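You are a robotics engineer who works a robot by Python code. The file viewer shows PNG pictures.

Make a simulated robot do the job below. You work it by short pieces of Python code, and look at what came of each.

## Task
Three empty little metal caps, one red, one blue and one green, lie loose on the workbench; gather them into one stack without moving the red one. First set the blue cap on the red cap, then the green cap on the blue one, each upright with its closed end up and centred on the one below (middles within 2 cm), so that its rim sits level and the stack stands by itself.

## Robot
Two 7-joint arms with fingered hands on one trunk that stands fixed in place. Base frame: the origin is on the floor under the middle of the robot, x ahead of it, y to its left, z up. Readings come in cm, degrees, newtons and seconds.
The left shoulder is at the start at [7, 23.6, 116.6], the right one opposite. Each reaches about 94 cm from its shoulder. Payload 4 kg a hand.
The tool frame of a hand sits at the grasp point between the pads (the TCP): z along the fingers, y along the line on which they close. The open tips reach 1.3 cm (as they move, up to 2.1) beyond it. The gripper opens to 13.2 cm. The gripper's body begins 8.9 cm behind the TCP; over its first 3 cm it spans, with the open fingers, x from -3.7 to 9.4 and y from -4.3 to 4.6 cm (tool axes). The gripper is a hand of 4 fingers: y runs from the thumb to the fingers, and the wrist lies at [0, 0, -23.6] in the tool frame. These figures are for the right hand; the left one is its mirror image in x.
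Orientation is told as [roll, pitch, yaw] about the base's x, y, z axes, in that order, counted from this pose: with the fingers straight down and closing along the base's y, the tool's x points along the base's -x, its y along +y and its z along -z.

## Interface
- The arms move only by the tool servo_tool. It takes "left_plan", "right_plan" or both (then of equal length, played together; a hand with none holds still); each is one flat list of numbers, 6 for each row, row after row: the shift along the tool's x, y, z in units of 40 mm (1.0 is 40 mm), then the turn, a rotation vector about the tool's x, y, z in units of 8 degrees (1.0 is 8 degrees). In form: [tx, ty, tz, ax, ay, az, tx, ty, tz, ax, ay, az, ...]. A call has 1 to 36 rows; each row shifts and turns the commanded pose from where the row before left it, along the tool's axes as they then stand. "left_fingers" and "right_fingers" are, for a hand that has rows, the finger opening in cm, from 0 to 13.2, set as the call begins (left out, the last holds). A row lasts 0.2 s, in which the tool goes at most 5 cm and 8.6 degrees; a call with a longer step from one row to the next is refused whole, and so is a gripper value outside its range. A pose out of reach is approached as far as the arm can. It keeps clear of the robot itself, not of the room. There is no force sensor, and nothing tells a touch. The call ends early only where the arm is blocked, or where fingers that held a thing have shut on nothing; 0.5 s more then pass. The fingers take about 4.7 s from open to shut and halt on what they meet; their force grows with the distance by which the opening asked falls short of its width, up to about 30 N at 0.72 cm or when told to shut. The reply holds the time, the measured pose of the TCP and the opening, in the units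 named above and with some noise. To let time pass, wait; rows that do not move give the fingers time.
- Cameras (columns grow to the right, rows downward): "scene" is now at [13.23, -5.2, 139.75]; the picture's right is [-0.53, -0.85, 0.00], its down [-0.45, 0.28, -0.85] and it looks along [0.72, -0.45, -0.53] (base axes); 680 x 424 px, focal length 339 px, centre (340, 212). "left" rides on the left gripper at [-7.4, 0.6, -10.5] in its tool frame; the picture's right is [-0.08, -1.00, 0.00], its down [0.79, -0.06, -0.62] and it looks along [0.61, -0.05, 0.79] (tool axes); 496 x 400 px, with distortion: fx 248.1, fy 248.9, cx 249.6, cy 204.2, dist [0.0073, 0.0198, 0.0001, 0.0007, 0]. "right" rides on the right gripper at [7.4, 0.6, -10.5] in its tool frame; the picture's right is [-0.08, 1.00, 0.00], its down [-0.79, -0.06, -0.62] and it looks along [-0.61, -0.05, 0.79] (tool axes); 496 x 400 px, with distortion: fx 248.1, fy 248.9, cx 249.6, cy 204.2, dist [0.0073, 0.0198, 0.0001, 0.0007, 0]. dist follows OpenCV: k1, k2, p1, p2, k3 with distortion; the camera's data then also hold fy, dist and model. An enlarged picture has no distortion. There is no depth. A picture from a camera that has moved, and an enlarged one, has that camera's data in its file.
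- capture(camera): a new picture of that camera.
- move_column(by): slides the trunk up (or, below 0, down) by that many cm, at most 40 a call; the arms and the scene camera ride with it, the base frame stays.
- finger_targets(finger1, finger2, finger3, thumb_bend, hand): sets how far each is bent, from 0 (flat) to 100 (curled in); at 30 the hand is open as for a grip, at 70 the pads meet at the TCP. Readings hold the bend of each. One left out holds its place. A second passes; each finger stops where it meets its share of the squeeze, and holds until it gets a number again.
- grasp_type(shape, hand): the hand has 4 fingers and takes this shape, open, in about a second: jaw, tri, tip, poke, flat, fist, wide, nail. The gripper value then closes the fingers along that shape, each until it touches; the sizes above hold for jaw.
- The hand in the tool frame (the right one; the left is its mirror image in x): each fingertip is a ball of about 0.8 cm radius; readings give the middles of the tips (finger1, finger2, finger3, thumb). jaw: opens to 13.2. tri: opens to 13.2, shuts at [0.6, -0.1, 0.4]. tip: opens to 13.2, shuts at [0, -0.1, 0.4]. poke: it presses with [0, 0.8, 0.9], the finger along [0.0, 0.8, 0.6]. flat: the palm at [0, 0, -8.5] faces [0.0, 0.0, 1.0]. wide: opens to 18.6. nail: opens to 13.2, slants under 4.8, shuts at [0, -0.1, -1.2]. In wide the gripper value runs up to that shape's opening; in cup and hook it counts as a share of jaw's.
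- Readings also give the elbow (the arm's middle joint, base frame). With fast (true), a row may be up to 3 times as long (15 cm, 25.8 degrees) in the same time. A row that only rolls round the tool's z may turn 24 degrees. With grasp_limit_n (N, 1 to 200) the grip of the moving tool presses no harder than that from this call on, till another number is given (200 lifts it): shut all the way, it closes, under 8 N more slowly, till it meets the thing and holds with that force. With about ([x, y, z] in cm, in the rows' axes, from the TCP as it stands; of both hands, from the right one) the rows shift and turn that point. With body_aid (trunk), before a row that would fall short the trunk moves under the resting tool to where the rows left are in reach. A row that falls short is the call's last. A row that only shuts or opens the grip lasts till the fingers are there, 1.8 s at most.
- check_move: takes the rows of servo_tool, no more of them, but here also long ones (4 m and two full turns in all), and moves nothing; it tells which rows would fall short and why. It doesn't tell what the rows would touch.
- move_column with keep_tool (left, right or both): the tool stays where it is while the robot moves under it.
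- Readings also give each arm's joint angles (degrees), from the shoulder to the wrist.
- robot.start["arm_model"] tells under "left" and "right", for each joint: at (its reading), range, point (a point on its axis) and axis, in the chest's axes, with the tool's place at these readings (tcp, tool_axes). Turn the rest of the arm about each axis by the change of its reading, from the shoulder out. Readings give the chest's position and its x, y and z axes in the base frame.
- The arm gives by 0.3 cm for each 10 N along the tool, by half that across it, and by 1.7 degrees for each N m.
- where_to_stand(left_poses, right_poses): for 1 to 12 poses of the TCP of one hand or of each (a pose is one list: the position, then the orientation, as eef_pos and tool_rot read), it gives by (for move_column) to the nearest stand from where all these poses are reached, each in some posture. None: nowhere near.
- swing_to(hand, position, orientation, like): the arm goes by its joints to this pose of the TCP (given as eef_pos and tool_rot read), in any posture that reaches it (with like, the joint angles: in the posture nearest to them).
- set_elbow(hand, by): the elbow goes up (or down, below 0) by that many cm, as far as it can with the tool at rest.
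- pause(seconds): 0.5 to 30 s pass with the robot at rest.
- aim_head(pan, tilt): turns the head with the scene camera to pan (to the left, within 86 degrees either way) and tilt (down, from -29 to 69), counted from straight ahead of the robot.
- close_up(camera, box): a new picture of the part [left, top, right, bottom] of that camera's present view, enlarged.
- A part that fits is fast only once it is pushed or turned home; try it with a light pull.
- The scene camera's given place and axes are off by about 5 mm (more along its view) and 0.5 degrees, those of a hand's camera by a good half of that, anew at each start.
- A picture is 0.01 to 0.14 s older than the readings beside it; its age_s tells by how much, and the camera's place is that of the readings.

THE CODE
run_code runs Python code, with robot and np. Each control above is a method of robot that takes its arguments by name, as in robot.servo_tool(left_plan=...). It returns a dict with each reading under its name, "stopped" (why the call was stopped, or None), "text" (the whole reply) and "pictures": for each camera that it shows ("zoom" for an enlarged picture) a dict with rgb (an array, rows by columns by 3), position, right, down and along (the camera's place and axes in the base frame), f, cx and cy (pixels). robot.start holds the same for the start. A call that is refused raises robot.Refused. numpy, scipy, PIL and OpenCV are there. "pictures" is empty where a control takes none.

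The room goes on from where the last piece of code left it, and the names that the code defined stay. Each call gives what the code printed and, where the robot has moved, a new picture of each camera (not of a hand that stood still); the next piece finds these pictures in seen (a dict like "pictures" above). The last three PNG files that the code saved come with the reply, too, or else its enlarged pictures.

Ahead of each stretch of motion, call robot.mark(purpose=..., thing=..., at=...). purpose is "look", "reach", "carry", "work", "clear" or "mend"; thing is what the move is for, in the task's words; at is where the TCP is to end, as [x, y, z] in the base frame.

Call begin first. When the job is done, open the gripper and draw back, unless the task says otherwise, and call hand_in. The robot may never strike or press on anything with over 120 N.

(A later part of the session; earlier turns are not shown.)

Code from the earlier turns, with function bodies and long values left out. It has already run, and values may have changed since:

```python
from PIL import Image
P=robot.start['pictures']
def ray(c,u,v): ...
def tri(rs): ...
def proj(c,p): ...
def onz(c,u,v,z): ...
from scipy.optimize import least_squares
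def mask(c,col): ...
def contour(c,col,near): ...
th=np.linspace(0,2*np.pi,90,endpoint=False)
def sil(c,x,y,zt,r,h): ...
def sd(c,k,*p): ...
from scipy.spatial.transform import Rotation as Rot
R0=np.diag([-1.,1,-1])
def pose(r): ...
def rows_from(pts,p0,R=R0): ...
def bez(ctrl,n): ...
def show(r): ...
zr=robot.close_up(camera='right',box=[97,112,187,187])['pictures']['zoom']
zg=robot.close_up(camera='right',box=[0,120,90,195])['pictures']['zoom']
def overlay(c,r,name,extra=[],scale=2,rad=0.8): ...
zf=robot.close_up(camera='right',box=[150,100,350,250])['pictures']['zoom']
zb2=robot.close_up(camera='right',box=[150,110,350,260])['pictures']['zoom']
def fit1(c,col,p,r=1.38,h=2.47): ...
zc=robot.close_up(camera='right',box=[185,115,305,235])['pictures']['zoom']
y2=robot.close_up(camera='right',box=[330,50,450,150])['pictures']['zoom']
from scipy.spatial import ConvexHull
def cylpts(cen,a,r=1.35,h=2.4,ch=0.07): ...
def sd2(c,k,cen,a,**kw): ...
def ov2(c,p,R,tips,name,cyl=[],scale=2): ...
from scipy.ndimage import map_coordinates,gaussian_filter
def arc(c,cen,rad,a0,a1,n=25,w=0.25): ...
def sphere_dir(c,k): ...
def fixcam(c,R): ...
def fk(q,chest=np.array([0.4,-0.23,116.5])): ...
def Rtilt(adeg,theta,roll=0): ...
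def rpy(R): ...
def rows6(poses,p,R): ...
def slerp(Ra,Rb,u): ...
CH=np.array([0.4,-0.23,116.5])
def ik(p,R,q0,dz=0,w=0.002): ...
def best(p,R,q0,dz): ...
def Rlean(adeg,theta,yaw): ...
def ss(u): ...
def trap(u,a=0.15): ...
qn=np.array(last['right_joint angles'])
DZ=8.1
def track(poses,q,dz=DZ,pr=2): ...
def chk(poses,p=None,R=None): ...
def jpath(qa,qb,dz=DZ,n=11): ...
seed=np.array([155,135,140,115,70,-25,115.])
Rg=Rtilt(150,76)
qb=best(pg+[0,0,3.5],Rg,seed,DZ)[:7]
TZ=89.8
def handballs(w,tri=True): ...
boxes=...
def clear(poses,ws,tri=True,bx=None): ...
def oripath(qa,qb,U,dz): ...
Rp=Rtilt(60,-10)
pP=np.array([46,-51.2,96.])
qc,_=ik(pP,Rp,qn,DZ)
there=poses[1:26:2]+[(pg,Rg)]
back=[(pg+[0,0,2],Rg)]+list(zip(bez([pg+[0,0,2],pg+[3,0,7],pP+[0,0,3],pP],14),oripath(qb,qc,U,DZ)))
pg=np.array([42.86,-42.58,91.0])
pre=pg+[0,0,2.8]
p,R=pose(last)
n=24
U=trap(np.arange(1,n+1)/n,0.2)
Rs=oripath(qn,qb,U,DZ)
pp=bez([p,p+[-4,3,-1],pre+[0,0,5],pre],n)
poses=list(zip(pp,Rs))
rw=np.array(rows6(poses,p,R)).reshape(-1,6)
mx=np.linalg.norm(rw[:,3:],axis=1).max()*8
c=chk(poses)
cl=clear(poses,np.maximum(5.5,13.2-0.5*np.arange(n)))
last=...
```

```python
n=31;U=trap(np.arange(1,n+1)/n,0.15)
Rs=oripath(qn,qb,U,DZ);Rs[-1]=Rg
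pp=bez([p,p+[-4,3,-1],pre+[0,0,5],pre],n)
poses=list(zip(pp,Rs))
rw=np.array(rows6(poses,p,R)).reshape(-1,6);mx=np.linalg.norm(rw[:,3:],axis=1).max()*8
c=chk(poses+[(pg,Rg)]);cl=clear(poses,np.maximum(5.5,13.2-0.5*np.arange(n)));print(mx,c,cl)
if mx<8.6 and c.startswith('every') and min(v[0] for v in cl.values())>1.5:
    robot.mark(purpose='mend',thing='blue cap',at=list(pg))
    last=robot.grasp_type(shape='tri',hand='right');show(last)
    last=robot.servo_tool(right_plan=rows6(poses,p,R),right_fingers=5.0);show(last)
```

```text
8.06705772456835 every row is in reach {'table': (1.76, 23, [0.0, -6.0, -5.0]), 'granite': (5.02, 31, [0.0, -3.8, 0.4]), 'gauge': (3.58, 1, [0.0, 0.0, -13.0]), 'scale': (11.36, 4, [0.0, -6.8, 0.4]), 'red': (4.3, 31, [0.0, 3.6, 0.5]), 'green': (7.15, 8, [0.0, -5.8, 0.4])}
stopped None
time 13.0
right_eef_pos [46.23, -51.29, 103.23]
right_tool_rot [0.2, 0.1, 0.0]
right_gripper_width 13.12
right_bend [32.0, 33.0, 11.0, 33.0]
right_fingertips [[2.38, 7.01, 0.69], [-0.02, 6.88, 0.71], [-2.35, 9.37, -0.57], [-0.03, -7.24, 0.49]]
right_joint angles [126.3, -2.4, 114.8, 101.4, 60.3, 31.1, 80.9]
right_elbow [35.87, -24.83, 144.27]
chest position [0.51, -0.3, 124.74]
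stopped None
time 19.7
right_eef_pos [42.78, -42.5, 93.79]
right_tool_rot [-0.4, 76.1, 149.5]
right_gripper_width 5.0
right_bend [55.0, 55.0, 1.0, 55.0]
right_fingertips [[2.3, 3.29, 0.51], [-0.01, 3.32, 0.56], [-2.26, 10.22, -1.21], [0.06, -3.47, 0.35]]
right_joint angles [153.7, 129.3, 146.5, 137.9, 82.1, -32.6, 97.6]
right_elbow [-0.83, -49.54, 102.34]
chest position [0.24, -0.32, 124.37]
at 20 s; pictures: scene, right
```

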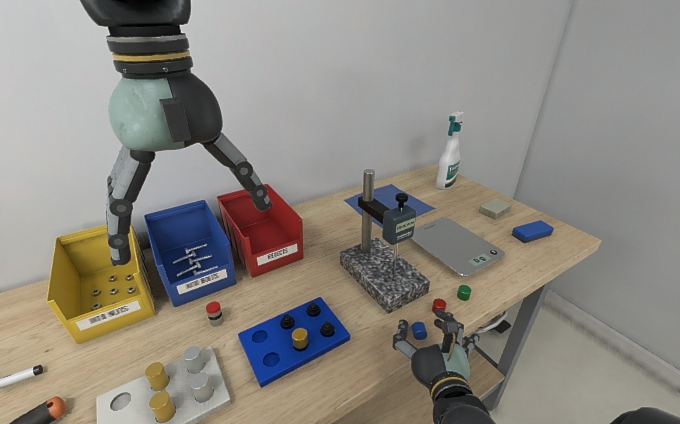

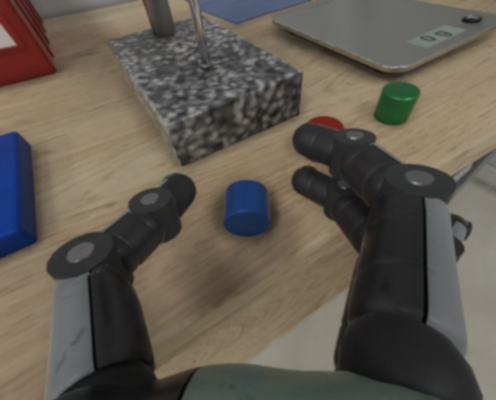

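```python
CT=np.array([[-0.0782,0.9969,0],[0,0,0],[0,0,0]])
CT=R0.T@Rot.from_euler('xyz',[0.1,0.05,0],degrees=True).as_matrix().T@np.stack([P['right']['right'],P['right']['down'],P['right']['along']],1)
def toolof(c):
    RR=Rot.from_matrix(np.stack([c['right'],c['down'],c['along']],1)@CT.T).as_matrix()
    return c['position']-RR@np.array([7.4,.6,-10.5]),RR
def fx(c): return fixcam(c,toolof(c)[1])
def zoomr(box,n=1):
    zs=[robot.close_up(camera='right',box=box)['pictures']['zoom'] for _ in range(n)]
    z=dict(zs[-1]);z['position']=np.mean([k['position'] for k in zs],0);return z
w1=zoomr([150,110,350,270],4)
w2=robot.close_up(camera='scene',box=[385,295,495,365])['pictures']['zoom']
w3=robot.close_up(camera='left',box=[400,70,496,160])['pictures']['zoom']
p,R=toolof(w1);print(p,rpy(R))
g=np.array([43.4,-43,91.1])
for cams in ([fx(y2),fx(w1)],):
    ks=[contour(c,'blue',g) for c in cams]
    s=least_squares(lambda q:np.concatenate([sd2(c,k,q[:3],[np.cos(q[3]),np.sin(q[3]),0],r=q[4],h=q[5]) for c,k in zip(cams,ks)]),list(g)+[2.6,1.35,2.4],loss='soft_l1')
    print(s.x[:3].round(2),np.degrees(s.x[3]).round(1),s.x[4:],np.abs(s.fun).mean(),'tool',R.T@(s.x[:3]-p))
cb=s.x[:3];ab=[np.cos(s.x[3]),np.sin(s.x[3]),0]
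for cams in ([fx(w1)],[fx(y2)],[fx(w1),w2],[fx(w1),w3]):
    ks=[contour(c,'blue',g) for c in cams]
    s=least_squares(lambda q:np.concatenate([sd2(c,k,q[:3],[np.cos(q[3]),np.sin(q[3]),0]) for c,k in zip(cams,ks)]),list(g)+[2.6],loss='soft_l1')
    print(s.x[:3].round(2),np.degrees(s.x[3]).round(1),np.abs(s.fun).mean(),'tool',R.T@(s.x[:3]-p))
for c,nm in ((fx(w1),'o1'),(w2,'o2'),(w3,'o3')): ov2(c,p,R,last['right_fingertips'],nm+'.png',[(cb,ab)])
```

```text
[ 42.60937288 -42.5343343   93.85257258] [-0.7209305992366988, 76.14261770602634, 149.31401994423567]
[ 43.51 -42.93  91.28] 150.0 [1.36912268 2.38421476] 1.4959828153180468 tool [-2.26418142 -0.10099465  1.56393083]
[ 43.31 -42.92  91.36] 149.9 0.48076768354554034 tool [-2.22978911 -0.01382974  1.37575498]
[ 43.51 -42.94  91.32] 149.9 0.9379878110290528 tool [-2.22735331 -0.08758468  1.56079731]
[ 43.05 -42.83  91.65] 149.5 1.7786944075141173 tool [-2.0117      0.04238016  1.03948533]
[ 43.3  -42.91  91.38] 150.7 2.609962277983393 tool [-2.21554081 -0.01329537  1.35248682]
at 20 s; pictures: o1.png, o2.png, o3.png
```

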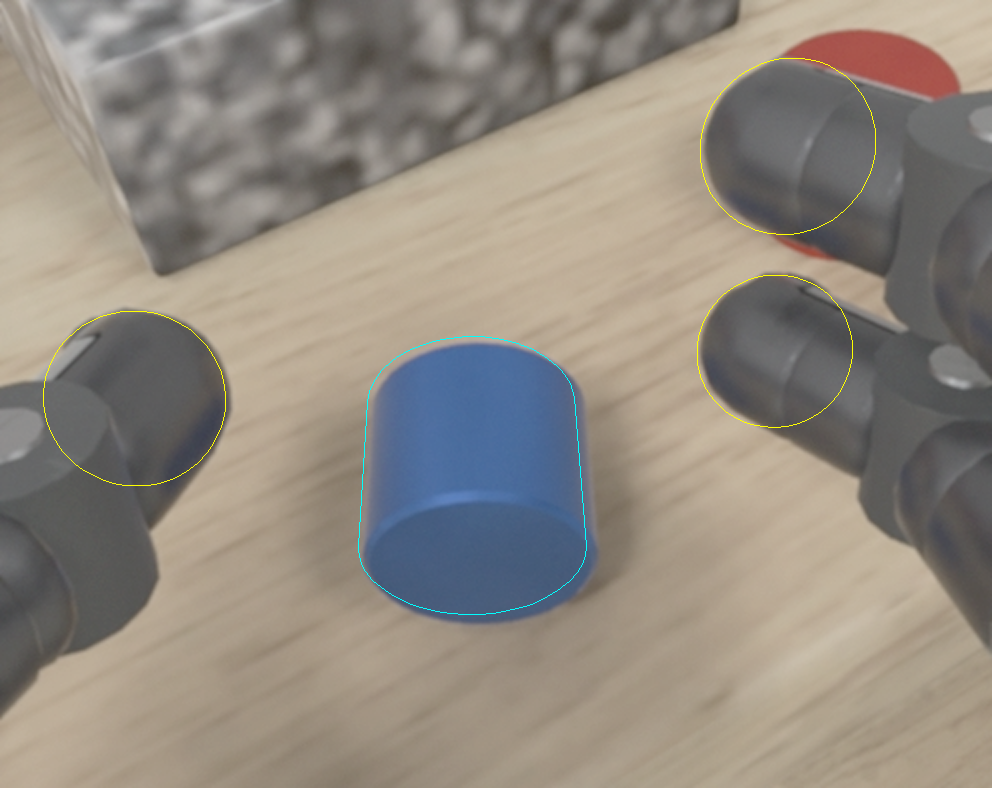

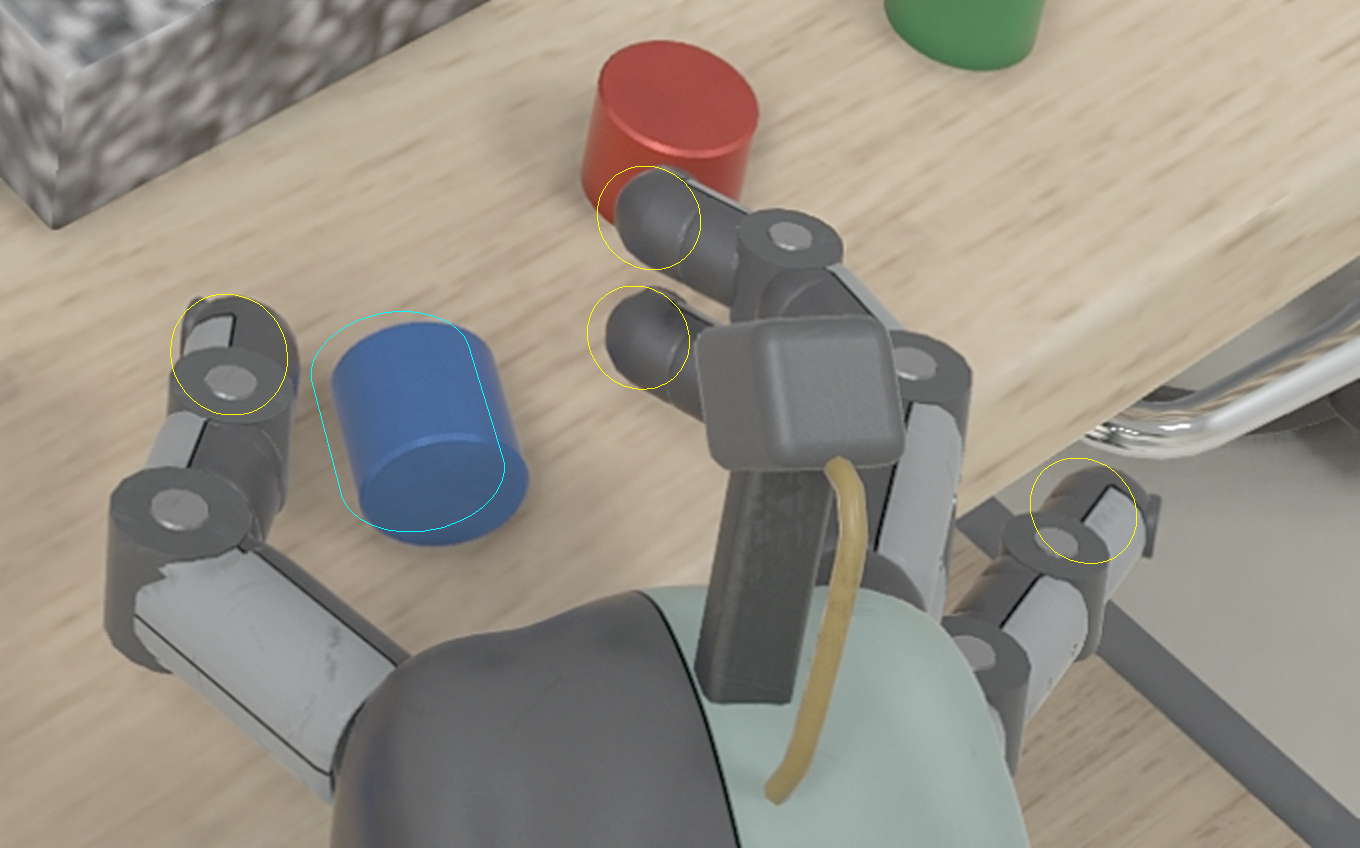

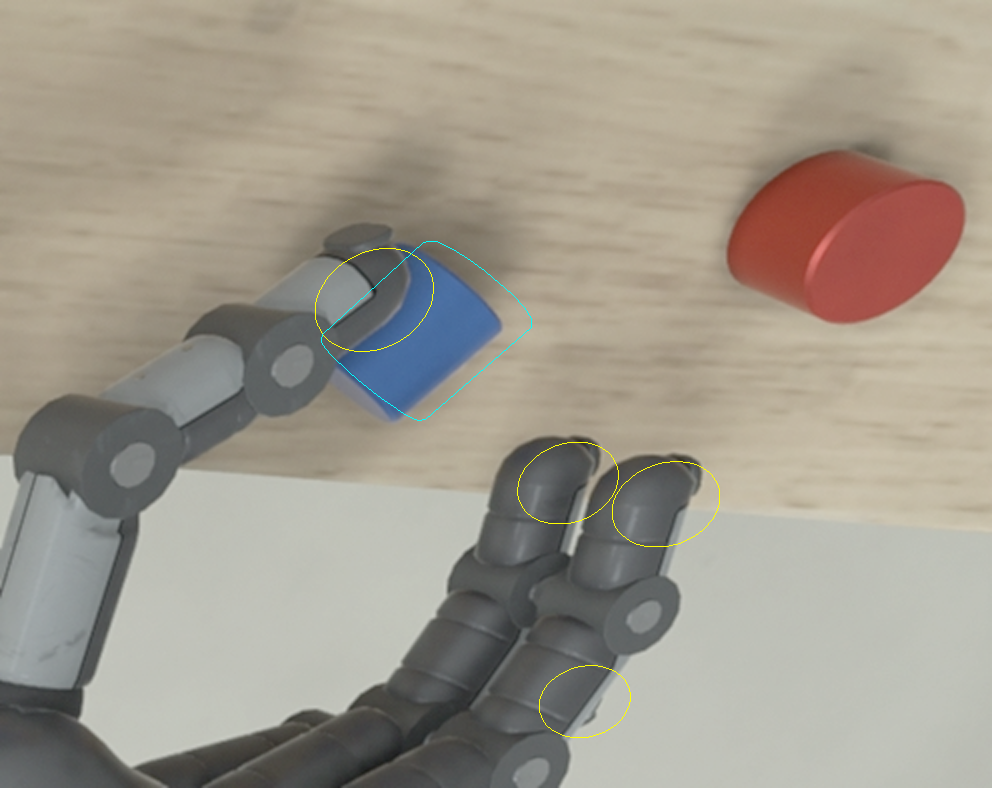

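```python
p=(p*3+np.array(last['right_eef_pos']))/4
tgt=np.array([p[0]+0.09,p[1]-0.05,91.17]);Rt=R@Rot.from_euler('z',1.3,degrees=True).as_matrix()
poses=[(q,slerp(R,Rt,(i+1)/4)) for i,q in enumerate(bez([p,tgt],4))]
print(chk(poses,p,R))
robot.mark(purpose='mend',thing='blue cap',at=list(tgt))
last=robot.servo_tool(right_plan=rows6(poses,p,R));show(last)
w1=zoomr([170,110,330,240],4)
p,R=toolof(w1);print(p,rpy(R))
def fitfree(c,col,cen,a,extra=None):
    k=contour(c,col,cen)
    a=np.array(a,float);u=np.cross(a,[0.3,0.5,0.81]);u/=np.linalg.norm(u);v=np.cross(a,u)
    f=lambda q:sd2(c,k,q[:3],a+q[3]*u+q[4]*v)
    s=least_squares(f,list(cen)+[0,0],loss='soft_l1');s=least_squares(f,s.x,loss='cauchy')
    aa=a+s.x[3]*u+s.x[4]*v;return s.x[:3],aa/np.linalg.norm(aa),np.median(np.abs(s.fun))
cb,ab,e=fitfree(fx(w1),'blue',g,ab);print(cb,ab,e,'tool',R.T@(cb-p),R.T@ab)
print('tips',(p+np.array(last['right_fingertips'])@R.T).round(2))
ov2(fx(w1),p,R,last['right_fingertips'],'o1.png',[(cb,ab)])
```

```text
every row is in reach
stopped None
time 20.7
right_eef_pos [42.84, -42.32, 91.3]
right_tool_rot [-4.6, 76.3, 145.5]
right_gripper_width 5.0
right_bend [55.0, 55.0, 1.0, 55.0]
right_fingertips [[2.3, 3.29, 0.51], [-0.01, 3.32, 0.56], [-2.26, 10.22, -1.21], [0.06, -3.47, 0.35]]
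right_joint angles [153.9, 129.4, 144.9, 133.2, 80.2, -30.8, 103.8]
right_elbow [-0.9, -49.24, 102.0]
chest position [0.25, -0.32, 124.37]
[ 42.94834098 -42.45678582  91.12117139] [-4.608195674905987, 76.14901320213363, 145.43187710135402]
[ 43.51994842 -42.79526356  91.25417631] [-0.86483147  0.50173521  0.01811911] 0.39971815872118555 tool [0.28779541 0.00368474 0.61331295] [-2.21045173e-01 -8.18703798e-04 -9.75263227e-01]
tips [[ 42.18 -45.86  93.17]
 [ 41.75 -45.6   90.91]
 [ 36.36 -50.41  89.02]
 [ 44.99 -39.63  91.16]]
at 21 s; pictures: scene, right, o1.png
```

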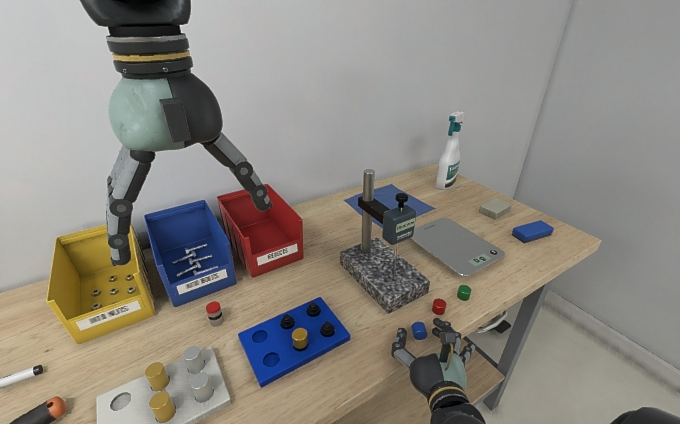

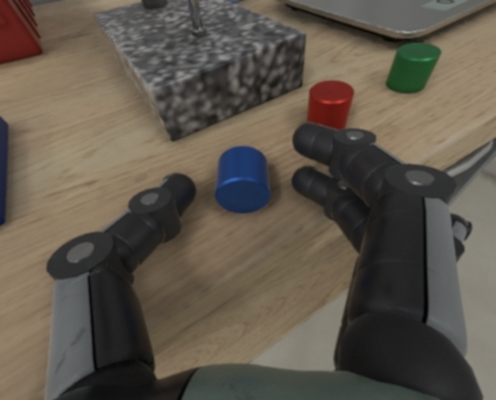

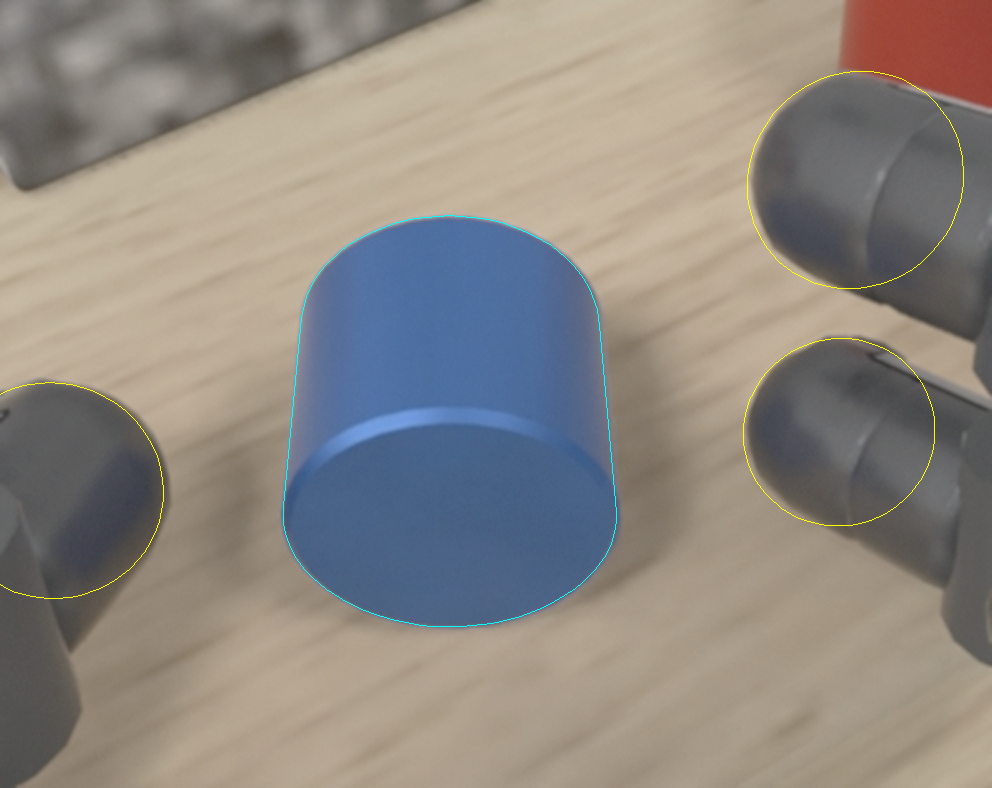

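```python
tgt=p+[0,0,-0.08]
robot.mark(purpose='mend',thing='blue cap',at=list(tgt))
last=robot.servo_tool(right_plan=rows6([(tgt,R)]*11,p,R),right_fingers=0,grasp_limit_n=3);show(last)
w1=zoomr([170,110,330,240],1)
p,R=toolof(w1);print(p,rpy(R))
cb,ab,e=fitfree(fx(w1),'blue',cb,ab);print(cb,ab,e,'tool',R.T@(cb-p),R.T@ab)
ov2(fx(w1),p,R,last['right_fingertips'],'o1.png',[(cb,ab)])
```

```text
stopped None
time 24.9
right_eef_pos [42.83, -42.6, 91.22]
right_tool_rot [-4.6, 76.1, 145.4]
right_gripper_width 1.6
right_bend [70.0, 62.0, 8.0, 64.0]
right_fingertips [[2.28, 0.71, 0.56], [0.02, 2.02, 0.64], [-2.31, 9.52, -0.54], [-0.04, -2.09, 0.4]]
right_joint angles [153.9, 129.4, 144.9, 133.0, 80.1, -30.8, 104.1]
right_elbow [-0.84, -49.12, 102.17]
chest position [0.25, -0.32, 124.37]
[ 42.85012752 -42.30054983  91.22872252] [-4.599733813073736, 76.06380249605536, 145.50237958697292]
[ 42.17855534 -42.04393409  92.47366841] [-0.37885503  0.7994228  -0.4662532 ] 4.807652954265523 tool [ 1.03999659  0.08988955 -0.98847259] [-0.63677333 -0.49337816 -0.59253499]
at 25 s; pictures: scene, right, o1.png
```

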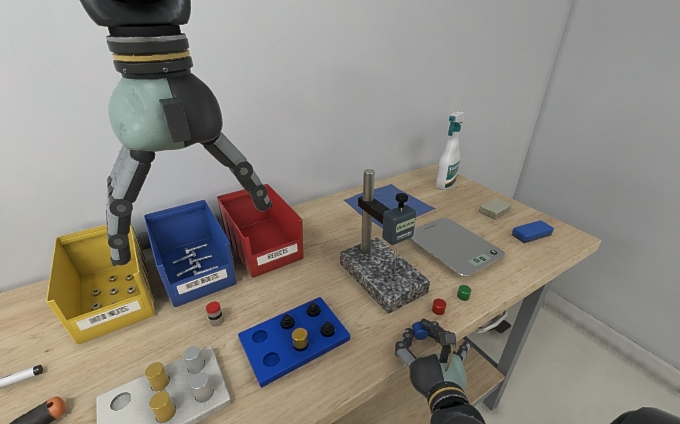

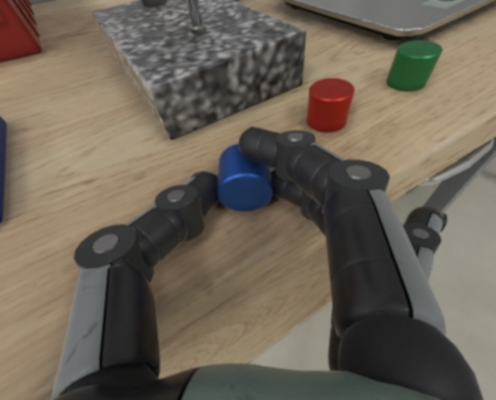

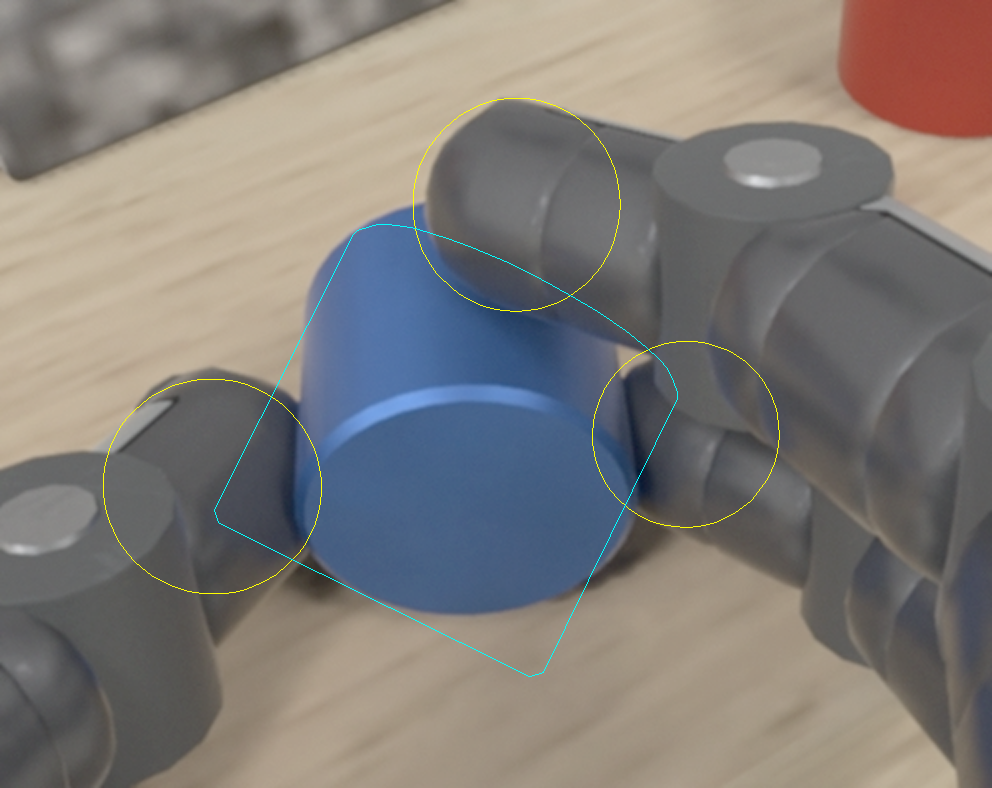

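```python
def fitfree(c,col,cen,a,tips=None,pR=None,fixa=False,excl=None):
    k=contour(c,col,cen)
    if tips is not None:
        pp_,RR=pR;t=np.array(tips[0]);keep=np.ones(len(k),bool)
        D=np.array([ray(c,u,v)[1] for u,v in k])
        for off in ([0,0,0],[0,.8,-.6],[0,1.7,-1.2]):
            w=pp_+RR@(t+off)-c['position'];keep&=np.linalg.norm(np.cross(D,w),axis=1)>1.0
        k=k[keep]
    if excl is not None: k=k[sd2(c,k,*excl)>6]
    a=np.array(a,float);u=np.cross(a,[0.3,0.5,0.81]);u/=np.linalg.norm(u);v=np.cross(a,u)
    f=lambda q:np.r_[sd2(c,k,q[:3],a+q[3]*u+q[4]*v),(1000 if fixa else 0.1)*q[3:5]]
    s=least_squares(f,list(cen)+[0,0],loss='soft_l1');s=least_squares(f,s.x,loss='cauchy')
    aa=a+s.x[3]*u+s.x[4]*v;return s.x[:3],aa/np.linalg.norm(aa),np.median(np.abs(s.fun))
def inhand(z,col,ct=[.3,0,.6],at=[-.2,0,-1],name='o1.png',more=[]):
    p,R=toolof(z)
    cb,ab,e=fitfree(fx(z),col,p+R@np.array(ct),R@np.array(at),last['right_fingertips'],(p,R))
    print(col,'base',cb.round(2),ab.round(3),'err',round(e,2),'tool',(R.T@(cb-p)).round(2),(R.T@ab).round(3))
    ov2(fx(z),p,R,last['right_fingertips'],name,[(cb,ab)]+more)
    return R.T@(cb-p),R.T@ab
inhand(w1,'blue')
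w1=zoomr([170,110,330,240],1);ct,at=inhand(w1,'blue')
p,R=toolof(w1)
poses=[(p+d,R) for d in np.array([[0,0,.4],[0,0,1.1],[.3,-.1,1.9],[.9,-.3,2.6],[1.5,-.5,3.0]])]
print(chk(poses,p,R))
robot.mark(purpose='carry',thing='blue cap',at=[46,-51.2,94.2])
last=robot.servo_tool(right_plan=rows6(poses,p,R));show(last)
w1=zoomr([170,110,330,240],1);ct,at=inhand(w1,'blue')
```

```text
blue base [ 42.29 -42.28  92.9 ] [-0.748  0.334  0.574] err 2.14 tool [ 1.51  0.23 -0.88] [ 0.363  0.074 -0.929]
blue base [ 42.33 -42.29  92.87] [-0.751  0.343  0.565] err 1.98 tool [ 1.48  0.22 -0.84] [ 0.353  0.068 -0.933]
every row is in reach
stopped None
time 26.3
right_eef_pos [44.34, -43.15, 94.31]
right_tool_rot [-4.8, 76.0, 145.3]
right_gripper_width 1.6
right_bend [70.0, 63.0, 10.0, 64.0]
right_fingertips [[2.25, 0.85, 0.62], [-0.04, 1.95, 0.48], [-2.23, 9.33, -0.39], [-0.04, -2.09, 0.4]]
right_joint angles [155.8, 127.7, 147.3, 136.5, 80.6, -35.5, 100.8]
right_elbow [0.31, -50.16, 102.89]
chest position [0.27, -0.32, 124.37]
blue base [ 43.82 -43.21  95.78] [-0.767  0.383  0.515] err 1.97 tool [ 1.36  0.23 -0.66] [ 0.296  0.042 -0.954]
at 26 s; pictures: scene, right, o1.png
```

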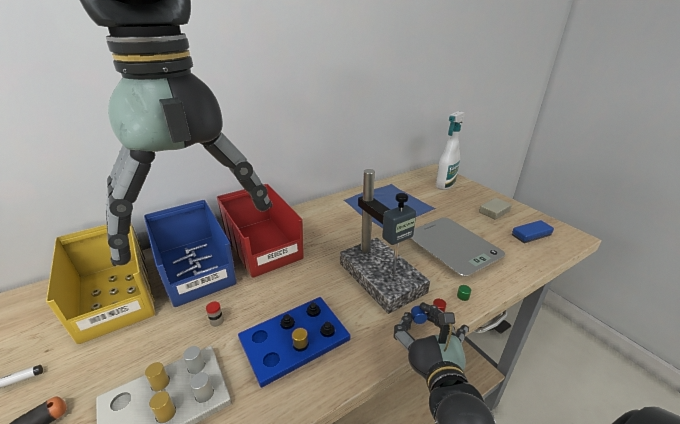

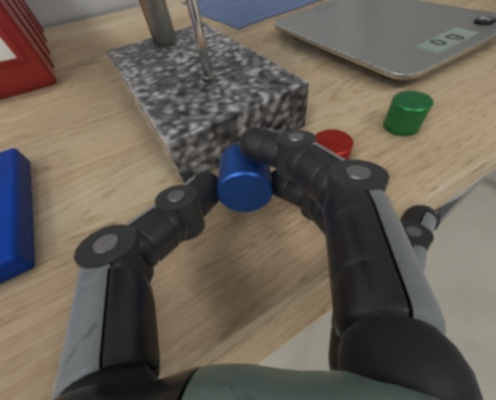

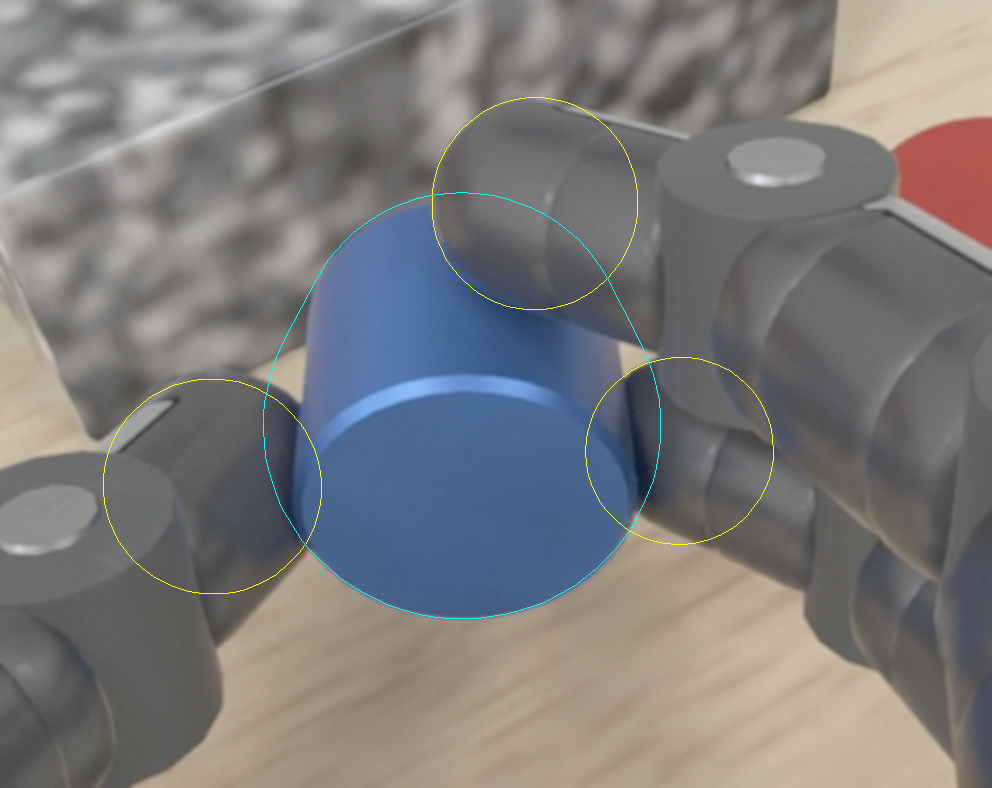

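```python
def basis(a):
    a=np.array(a,float);a/=np.linalg.norm(a);u=np.cross(a,[0.3,0.5,0.81]);u/=np.linalg.norm(u);return a,u,np.cross(a,u)
def resample(poly,n):
    q=np.vstack([poly,poly[:1]]);s=np.r_[0,np.cumsum(np.linalg.norm(np.diff(q,axis=0),axis=1))]
    t=np.linspace(0,s[-1],n,endpoint=False);k=np.stack([np.interp(t,s,q[:,j]) for j in (0,1)],-1)
    d=np.roll(k,-1,0)-np.roll(k,1,0);nn=np.stack([d[:,1],-d[:,0]],-1);nn/=np.linalg.norm(nn,axis=1)[:,None]
    nn*=np.sign(((k-k.mean(0))*nn).sum(1))[:,None];return k,nn
def ringhull(c,cen,a,r=1.35-.04,s=1.2-.04):
    a,u,v=basis(a);return ConvexHull(proj(c,cen+s*a+r*(np.cos(th)[:,None]*u+np.sin(th)[:,None]*v)))
def hd(H,k): return (k@H.equations[:,:2].T+H.equations[:,2]).max(1)
def edgefit(c,col,cen,a,occ=[],fixa=False,excl=[],fixz=False,ridge=True):
    im=np.stack([gaussian_filter(np.sqrt(c['rgb'][...,j].astype(float)),1.0) for j in range(3)],-1)
    cen=np.array(cen,float)
    def samp(k,nn,w):
        t=np.linspace(-w,w,int(8*w)+1);q=k[:,None]+t[None,:,None]*nn[:,None]-0.5
        return t,np.stack([map_coordinates(im[...,j],[q[...,1],q[...,0]],order=3,mode='nearest') for j in range(3)],-1)
    def vis(k):
        D=np.array([ray(c,u,v)[1] for u,v in k]);keep=np.ones(len(k),bool)
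        for o,rad in occ: keep&=np.linalg.norm(np.cross(D,o-c['position']),axis=1)>rad
        for e in excl: keep&=sd2(c,k,*e)>8
        return keep
    for w in (12,8,5,3):
        H=ConvexHull(proj(c,cylpts(cen,a)));k,nn=resample(H.points[H.vertices],160);m=vis(k);k,nn=k[m],nn[m]
        t,V=samp(k,nn,w);k1=k+t[np.linalg.norm(np.gradient(V,axis=1),axis=2).argmax(1)][:,None]*nn
        H2_=ringhull(c,cen,a);k,nn=resample(H2_.points[H2_.vertices],120);m=vis(k)&(hd(H,k)<-14)&ridge;k,nn=k[m],nn[m]
        if len(k): t,V=samp(k,nn,w);k2=k+t[V.sum(2).argmax(1)][:,None]*nn
        else: k2=np.zeros((0,2))
        a,u,v=basis(a)
        f=lambda q:np.r_[sd2(c,k1,q[:3],a+q[3]*u+q[4]*v)-.5,hd(ringhull(c,q[:3],a+q[3]*u+q[4]*v),k2),(1e5 if fixa else .1)*q[3:5],(1e4 if fixz else 0)*(q[2]-cen[2])]
        s=least_squares(f,list(cen)+[0,0],loss='soft_l1',f_scale=0.7);cen=s.x[:3];a=a+s.x[3]*u+s.x[4]*v;a/=np.linalg.norm(a)
    return cen,a,np.median(np.abs(s.fun))
def occl(p,R):
    t=np.array(last['right_fingertips'][0]);return [(p+R@(t+o),1.0) for o in ([0,0,0],[0,.8,-.6],[0,1.7,-1.2])]
def inhand(z,col,ct=[.35,0.1,.6],at=[-.12,0,-1],name='o1.png',more=[]):
    p,R=toolof(z)
    cb,ab,e=edgefit(fx(z),col,p+R@np.array(ct),R@np.array(at),occl(p,R))
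    print(col,'base',cb.round(2),ab.round(3),'err',round(e,2),'tool',(R.T@(cb-p)).round(2),(R.T@ab).round(3))
    ov2(fx(z),p,R,last['right_fingertips'],name,[(cb,ab)]+more)
    return R.T@(cb-p),R.T@ab
inhand(w1,'blue')
w1=zoomr([170,110,330,240],3);ct,at=inhand(w1,'blue')
for z in (zr,zc): print('red',edgefit(fx(z),'red',[46,-51.15,91.1],[0,0,1],fixa=True))
print('green',edgefit(fx(zg),'green',[46,-59.15,91.1],[0,0,1],fixa=True))
p,R=toolof(w1)
qa=np.array(last['right_joint angles'])
Rp=Rtilt(60,-4);RED=np.array([45.98,-51.13,91.12])
pP=RED+[0,0,2.4+1.3]-Rp@ct
qc,_=ik(pP,Rp,qn,DZ);print(qc.round(0),pP)
n=24;U=trap(np.arange(1,n+1)/n,0.15)
Rs=oripath(qa,qc,U,DZ);Rs[-1]=Rp
from math import comb
def bezu(C,t):
    C=np.array(C,float);m=len(C)-1;return sum(comb(m,i)*((1-t)**(m-i)*t**i)[:,None]*C[i] for i in range(m+1))
pp=bezu([p,p+[3,-1,3],pP+[0,1,2.5],pP],U)
poses=list(zip(pp,Rs))
rw=np.array(rows6(poses,p,R)).reshape(-1,6);mx=np.linalg.norm(rw[:,3:],axis=1).max()*8
print(mx,chk(poses+[(pP-[0,0,1.5],Rp)],p,R),clear(poses,2.7))
```

```text
blue base [ 44.65 -43.57  94.68] [-0.872  0.484  0.07 ] err 0.52 tool [0.51 0.14 0.48] [-0.171  0.015 -0.985]
blue base [ 44.64 -43.57  94.69] [-0.871  0.487  0.068] err 0.57 tool [0.51 0.14 0.47] [-0.172  0.012 -0.985]
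red (array([ 45.75310708, -50.78840193,  91.51230766]), array([-5.13105363e-07,  3.76090174e-07,  1.00000000e+00]), np.float64(0.5027213300345466))
red (array([ 45.93596745, -51.11583172,  91.33404105]), array([-4.96595327e-07,  1.63823706e-07,  1.00000000e+00]), np.float64(0.2885390149556031))
green (array([ 45.74764453, -58.59876576,  91.53218857]), array([-6.27238507e-07,  3.02543997e-07,  1.00000000e+00]), np.float64(0.691897186385035))
[113.   0. 114.  99.  67.  18.  23.] [ 46.34436347 -50.7862571   95.32475657]
12.897345343342774 every row is in reach {'table': (1.9, 7, [0.0, -4.6, -5.0]), 'granite': (1.73, 24, [0.0, -2.4, 0.4]), 'gauge': (2.9, 24, [-3.7, -4.3, -8.9]), 'scale': (10.6, 19, [0.0, -3.5, -2.8]), 'red': (1.73, 24, [0.0, 2.2, 0.5]), 'green': (5.55, 22, [0.0, -2.4, 0.4])}
at 26 s; pictures: scene, o1.png
```

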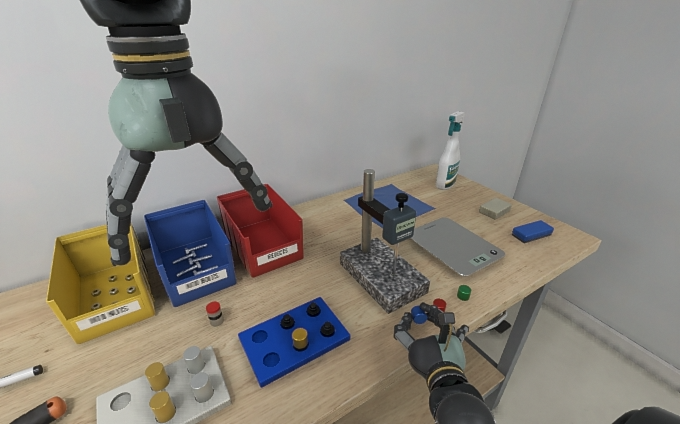

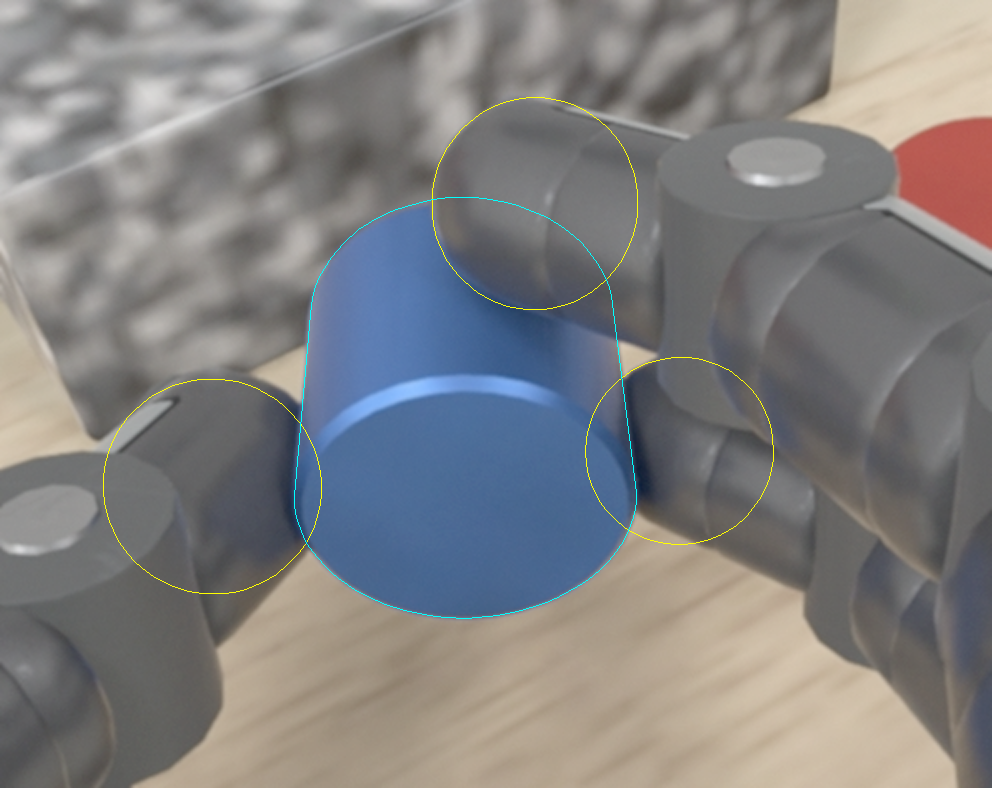

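```python
def mkpath(yaw,blend,step=7.5):
    Rp=Rtilt(yaw,-4);pP=RED+[0,0,2.4+1.4]-Rp@np.array([.42,.14,.58])
    qc,_=ik(pP,Rp,np.array([130,15,135,100,35,33,40.]),DZ)
    V=np.linspace(0,1,101);Rj=oripath(qa,qc,V,DZ)
    Rj=[slerp(Rj[i]@slerp(Rj[0].T@R,Rj[-1].T@Rp,v),slerp(R,Rp,v),blend) for i,v in enumerate(V)]
    s=np.r_[0,np.cumsum([np.degrees(Rot.from_matrix(Rj[i].T@Rj[i+1]).magnitude()) for i in range(100)])]
    n=int(np.ceil(s[-1]/step/0.88));U=trap(np.arange(1,n+1)/n,0.12)
    W=np.interp(U*s[-1],s,V)*100
    Rs=[slerp(Rj[min(int(w),99)],Rj[min(int(w),99)+1],w-min(int(w),99)) for w in W]
    return list(zip(bezu([p,p+[3,-1,3],pP+[0,1,2.5],pP],U),Rs)),s[-1]
for yaw in (30,60):
    for blend in (0,0.3,0.6,1):
        ps,tot=mkpath(yaw,blend)
        print(yaw,blend,round(tot),len(ps),chk(ps[-36:],p,R)[:150],min(v[0] for v in clear(ps,2.7).values()))
```

```text
30 0 230 35 every row is in reach 1.63
30 0.3 231 36 every row is in reach 1.62
30 0.6 175 27 right hand would fall short: row 3, 4, 5, 6, 7, 8, 9, 10, 11, 12, 13, 14, 15, 16, 17, 18, 19, 20, 21, 22, 23, 24, 25 (row 3: joint 3, 5 at its end (1  1.86
30 1 134 21 right hand would fall short: row 3, 4, 5, 6, 7, 8, 9, 10, 11, 12, 13, 14, 15, 16, 17, 18, 19 (row 3: joint 3, 5 at its end (1 is at the shoulder); sho 2.0
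60 0 255 39 every row is in reach 1.54
60 0.3 257 39 every row is in reach 1.58
60 0.6 196 30 right hand would fall short: row 5, 6, 7, 8, 9, 10, 11, 12, 13, 14, 15, 16, 17, 18, 19, 20, 21, 22, 23, 24, 25, 26, 27, 28 (row 5: joint 3, 5 at its e 1.82
60 1 114 18 right hand would fall short: row 3, 4, 5, 6, 7, 8, 9, 10, 11, 12, 13, 14, 15, 16 (row 3: joint 3, 5 at its end (1 is at the shoulder); short by 0.7 cm 1.87
at 26 s; pictures: scene
```

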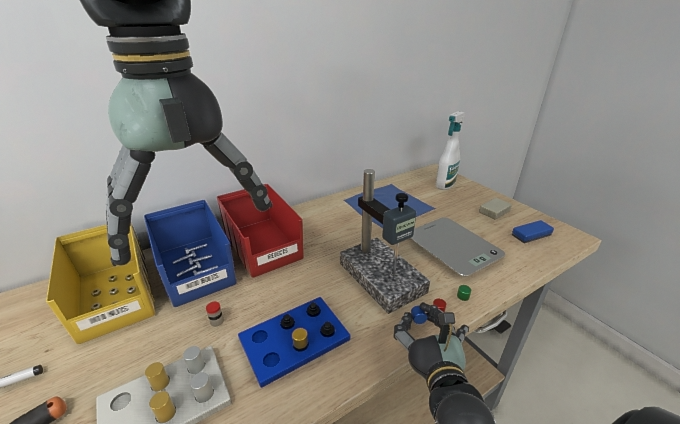

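```python
ps,tot=mkpath(20,0,7.8)
rw=np.array(rows6(ps,p,R)).reshape(-1,6);mx=np.linalg.norm(rw[:,3:],axis=1).max()*8
c=chk(ps,p,R);cl=clear(ps,2.7);print(len(ps),mx,c,cl)
if mx<8.6 and c.startswith('every') and min(v[0] for v in cl.values())>1.3:
    robot.mark(purpose='carry',thing='blue cap',at=list(ps[-1][0]-[0,0,1.4]))
    last=robot.servo_tool(right_plan=rows6(ps,p,R));show(last)
    w1=zoomr([170,100,330,230],2);ct,at=inhand(w1,'blue',at=[-.05,0,-1])
    w3=robot.close_up(camera='left',box=[436,70,496,125])['pictures']['zoom']
    w2=robot.close_up(camera='scene',box=[405,275,475,325])['pictures']['zoom']
    Image.fromarray(w2['rgb']).save('o2.png');Image.fromarray(w3['rgb']).save('o3.png')
```

```text
33 7.649131369648335 every row is in reach {'table': (1.93, 11, [0.0, -4.6, -5.0]), 'granite': (2.88, 33, [0.0, -2.4, 0.4]), 'gauge': (3.59, 21, [-2.3, 10.3, -1.3]), 'scale': (9.72, 33, [0.0, -2.4, 0.4]), 'red': (1.67, 18, [0.0, -3.2, -2.0]), 'green': (4.37, 33, [0.0, -2.4, 0.4])}
stopped None
time 33.3
right_eef_pos [46.51, -51.07, 95.32]
right_tool_rot [0.3, -4.1, 19.3]
right_gripper_width 1.6
right_bend [70.0, 63.0, 10.0, 64.0]
right_fingertips [[2.25, 0.85, 0.62], [-0.04, 1.95, 0.48], [-2.23, 9.33, -0.39], [-0.04, -2.09, 0.4]]
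right_joint angles [125.9, 4.7, 126.8, 104.3, 46.5, 22.5, 53.9]
right_elbow [36.1, -28.97, 143.08]
chest position [0.52, -0.1, 124.45]
blue base [ 45.85 -51.17  94.91] [0.091 0.035 0.995] err 0.52 tool [0.54 0.15 0.44] [-0.168  0.006 -0.986]
at 33 s; pictures: scene, right, o1.png, o2.png, o3.png
```

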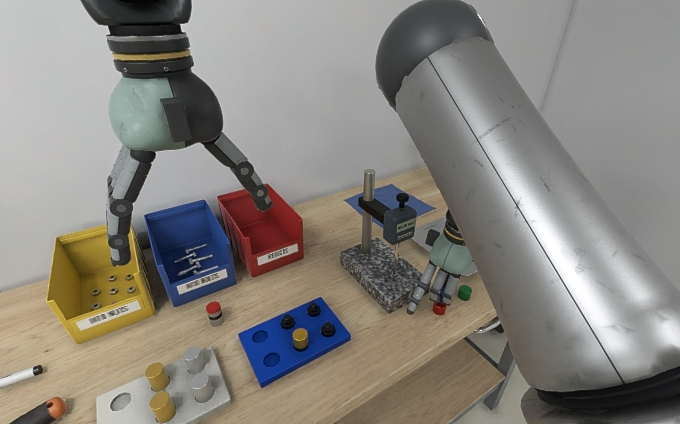

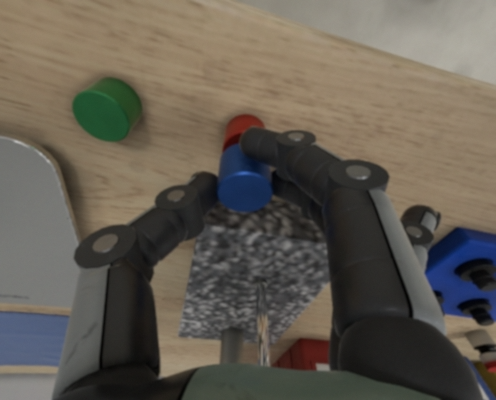

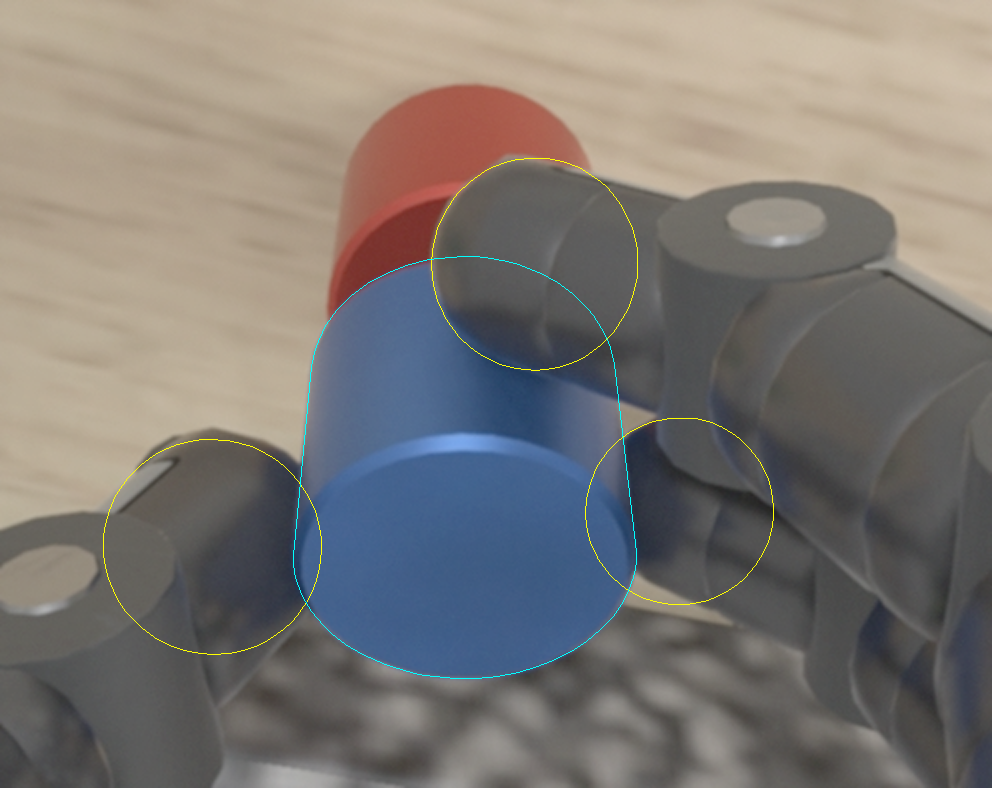

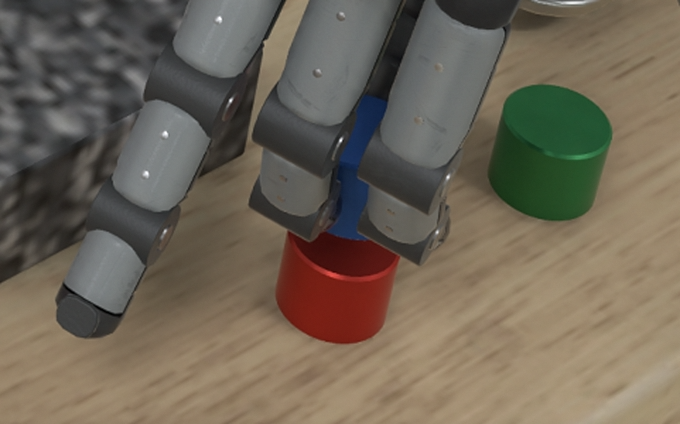

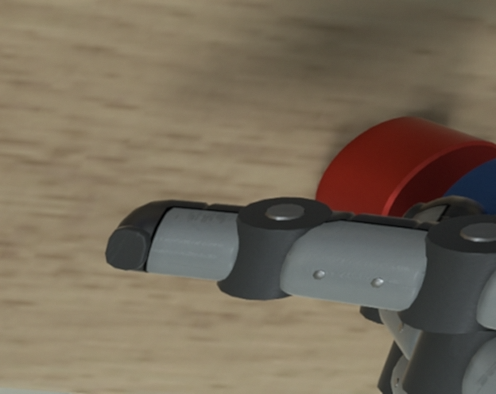

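```python
p,R=toolof(w1);cb=p+R@ct;ab=R@at
print('blue upright earlier',edgefit(fx(zb2),'blue',[46,-43.05,91.15],[0,0,1]))
print('blue upright earlier',edgefit(fx(zb2),'blue',[46,-43.05,91.15],[0,0,1],fixa=True))
print('blue upright earlier',edgefit(fx(zf),'blue',[46,-43.05,91.15],[0,0,1],fixa=True))
print('red earlier',edgefit(fx(zc),'red',[46,-51.15,91.15],[0,0,1]))
for fz in (False,True):
    cr,_,e=edgefit(fx(w1),'red',[46,-51.15,91.2],[0,0,1],occl(p,R),fixa=True,excl=[(cb,ab)],fixz=fz);print('red',cr,e)
wg=zoomr([60,65,160,150],2)
for fz in (False,True): print('green',edgefit(fx(wg),'green',[46,-59.15,91.2],[0,0,1],fixa=True,fixz=fz))
ov2(fx(w1),p,R,last['right_fingertips'],'o1.png',[(cb,ab),(cr,[0,0,1])])
print(p,cb)
```

```text
blue upright earlier (array([ 45.87255753, -43.01767195,  91.25774624]), array([-0.01052841,  0.00147503,  0.99994349]), np.float64(0.2770311822893632))
blue upright earlier (array([ 45.87671586, -43.01991888,  91.24874205]), array([-3.59201391e-07, -6.34076298e-08,  1.00000000e+00]), np.float64(0.4850986649901472))
blue upright earlier (array([ 45.77839292, -42.97229952,  91.43862217]), array([-3.92794549e-07,  7.97874574e-08,  1.00000000e+00]), np.float64(0.2458881069178247))
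red earlier (array([ 45.92483202, -51.1132989 ,  91.36153279]), array([-0.01109692,  0.00519047,  0.99992496]), np.float64(0.2567419629623373))
red [ 45.87155599 -51.1445295   91.17024275] 0.2509674196081306
red [ 45.85929126 -51.1461124   91.19999969] 0.24997119851400385
green (array([ 45.74058814, -58.9163579 ,  91.37707674]), array([ 7.43022443e-08, -7.12452507e-07,  1.00000000e+00]), np.float64(0.5378739193192388))
green (array([ 45.82473818, -59.01088204,  91.20002318]), array([ 2.83490983e-07, -1.01951448e-06,  1.00000000e+00]), np.float64(1.5033152550551065))
[ 46.37852944 -51.14576891  95.38577028] [ 45.85198782 -51.1719075   94.90925463]
at 33 s; pictures: o1.png
```

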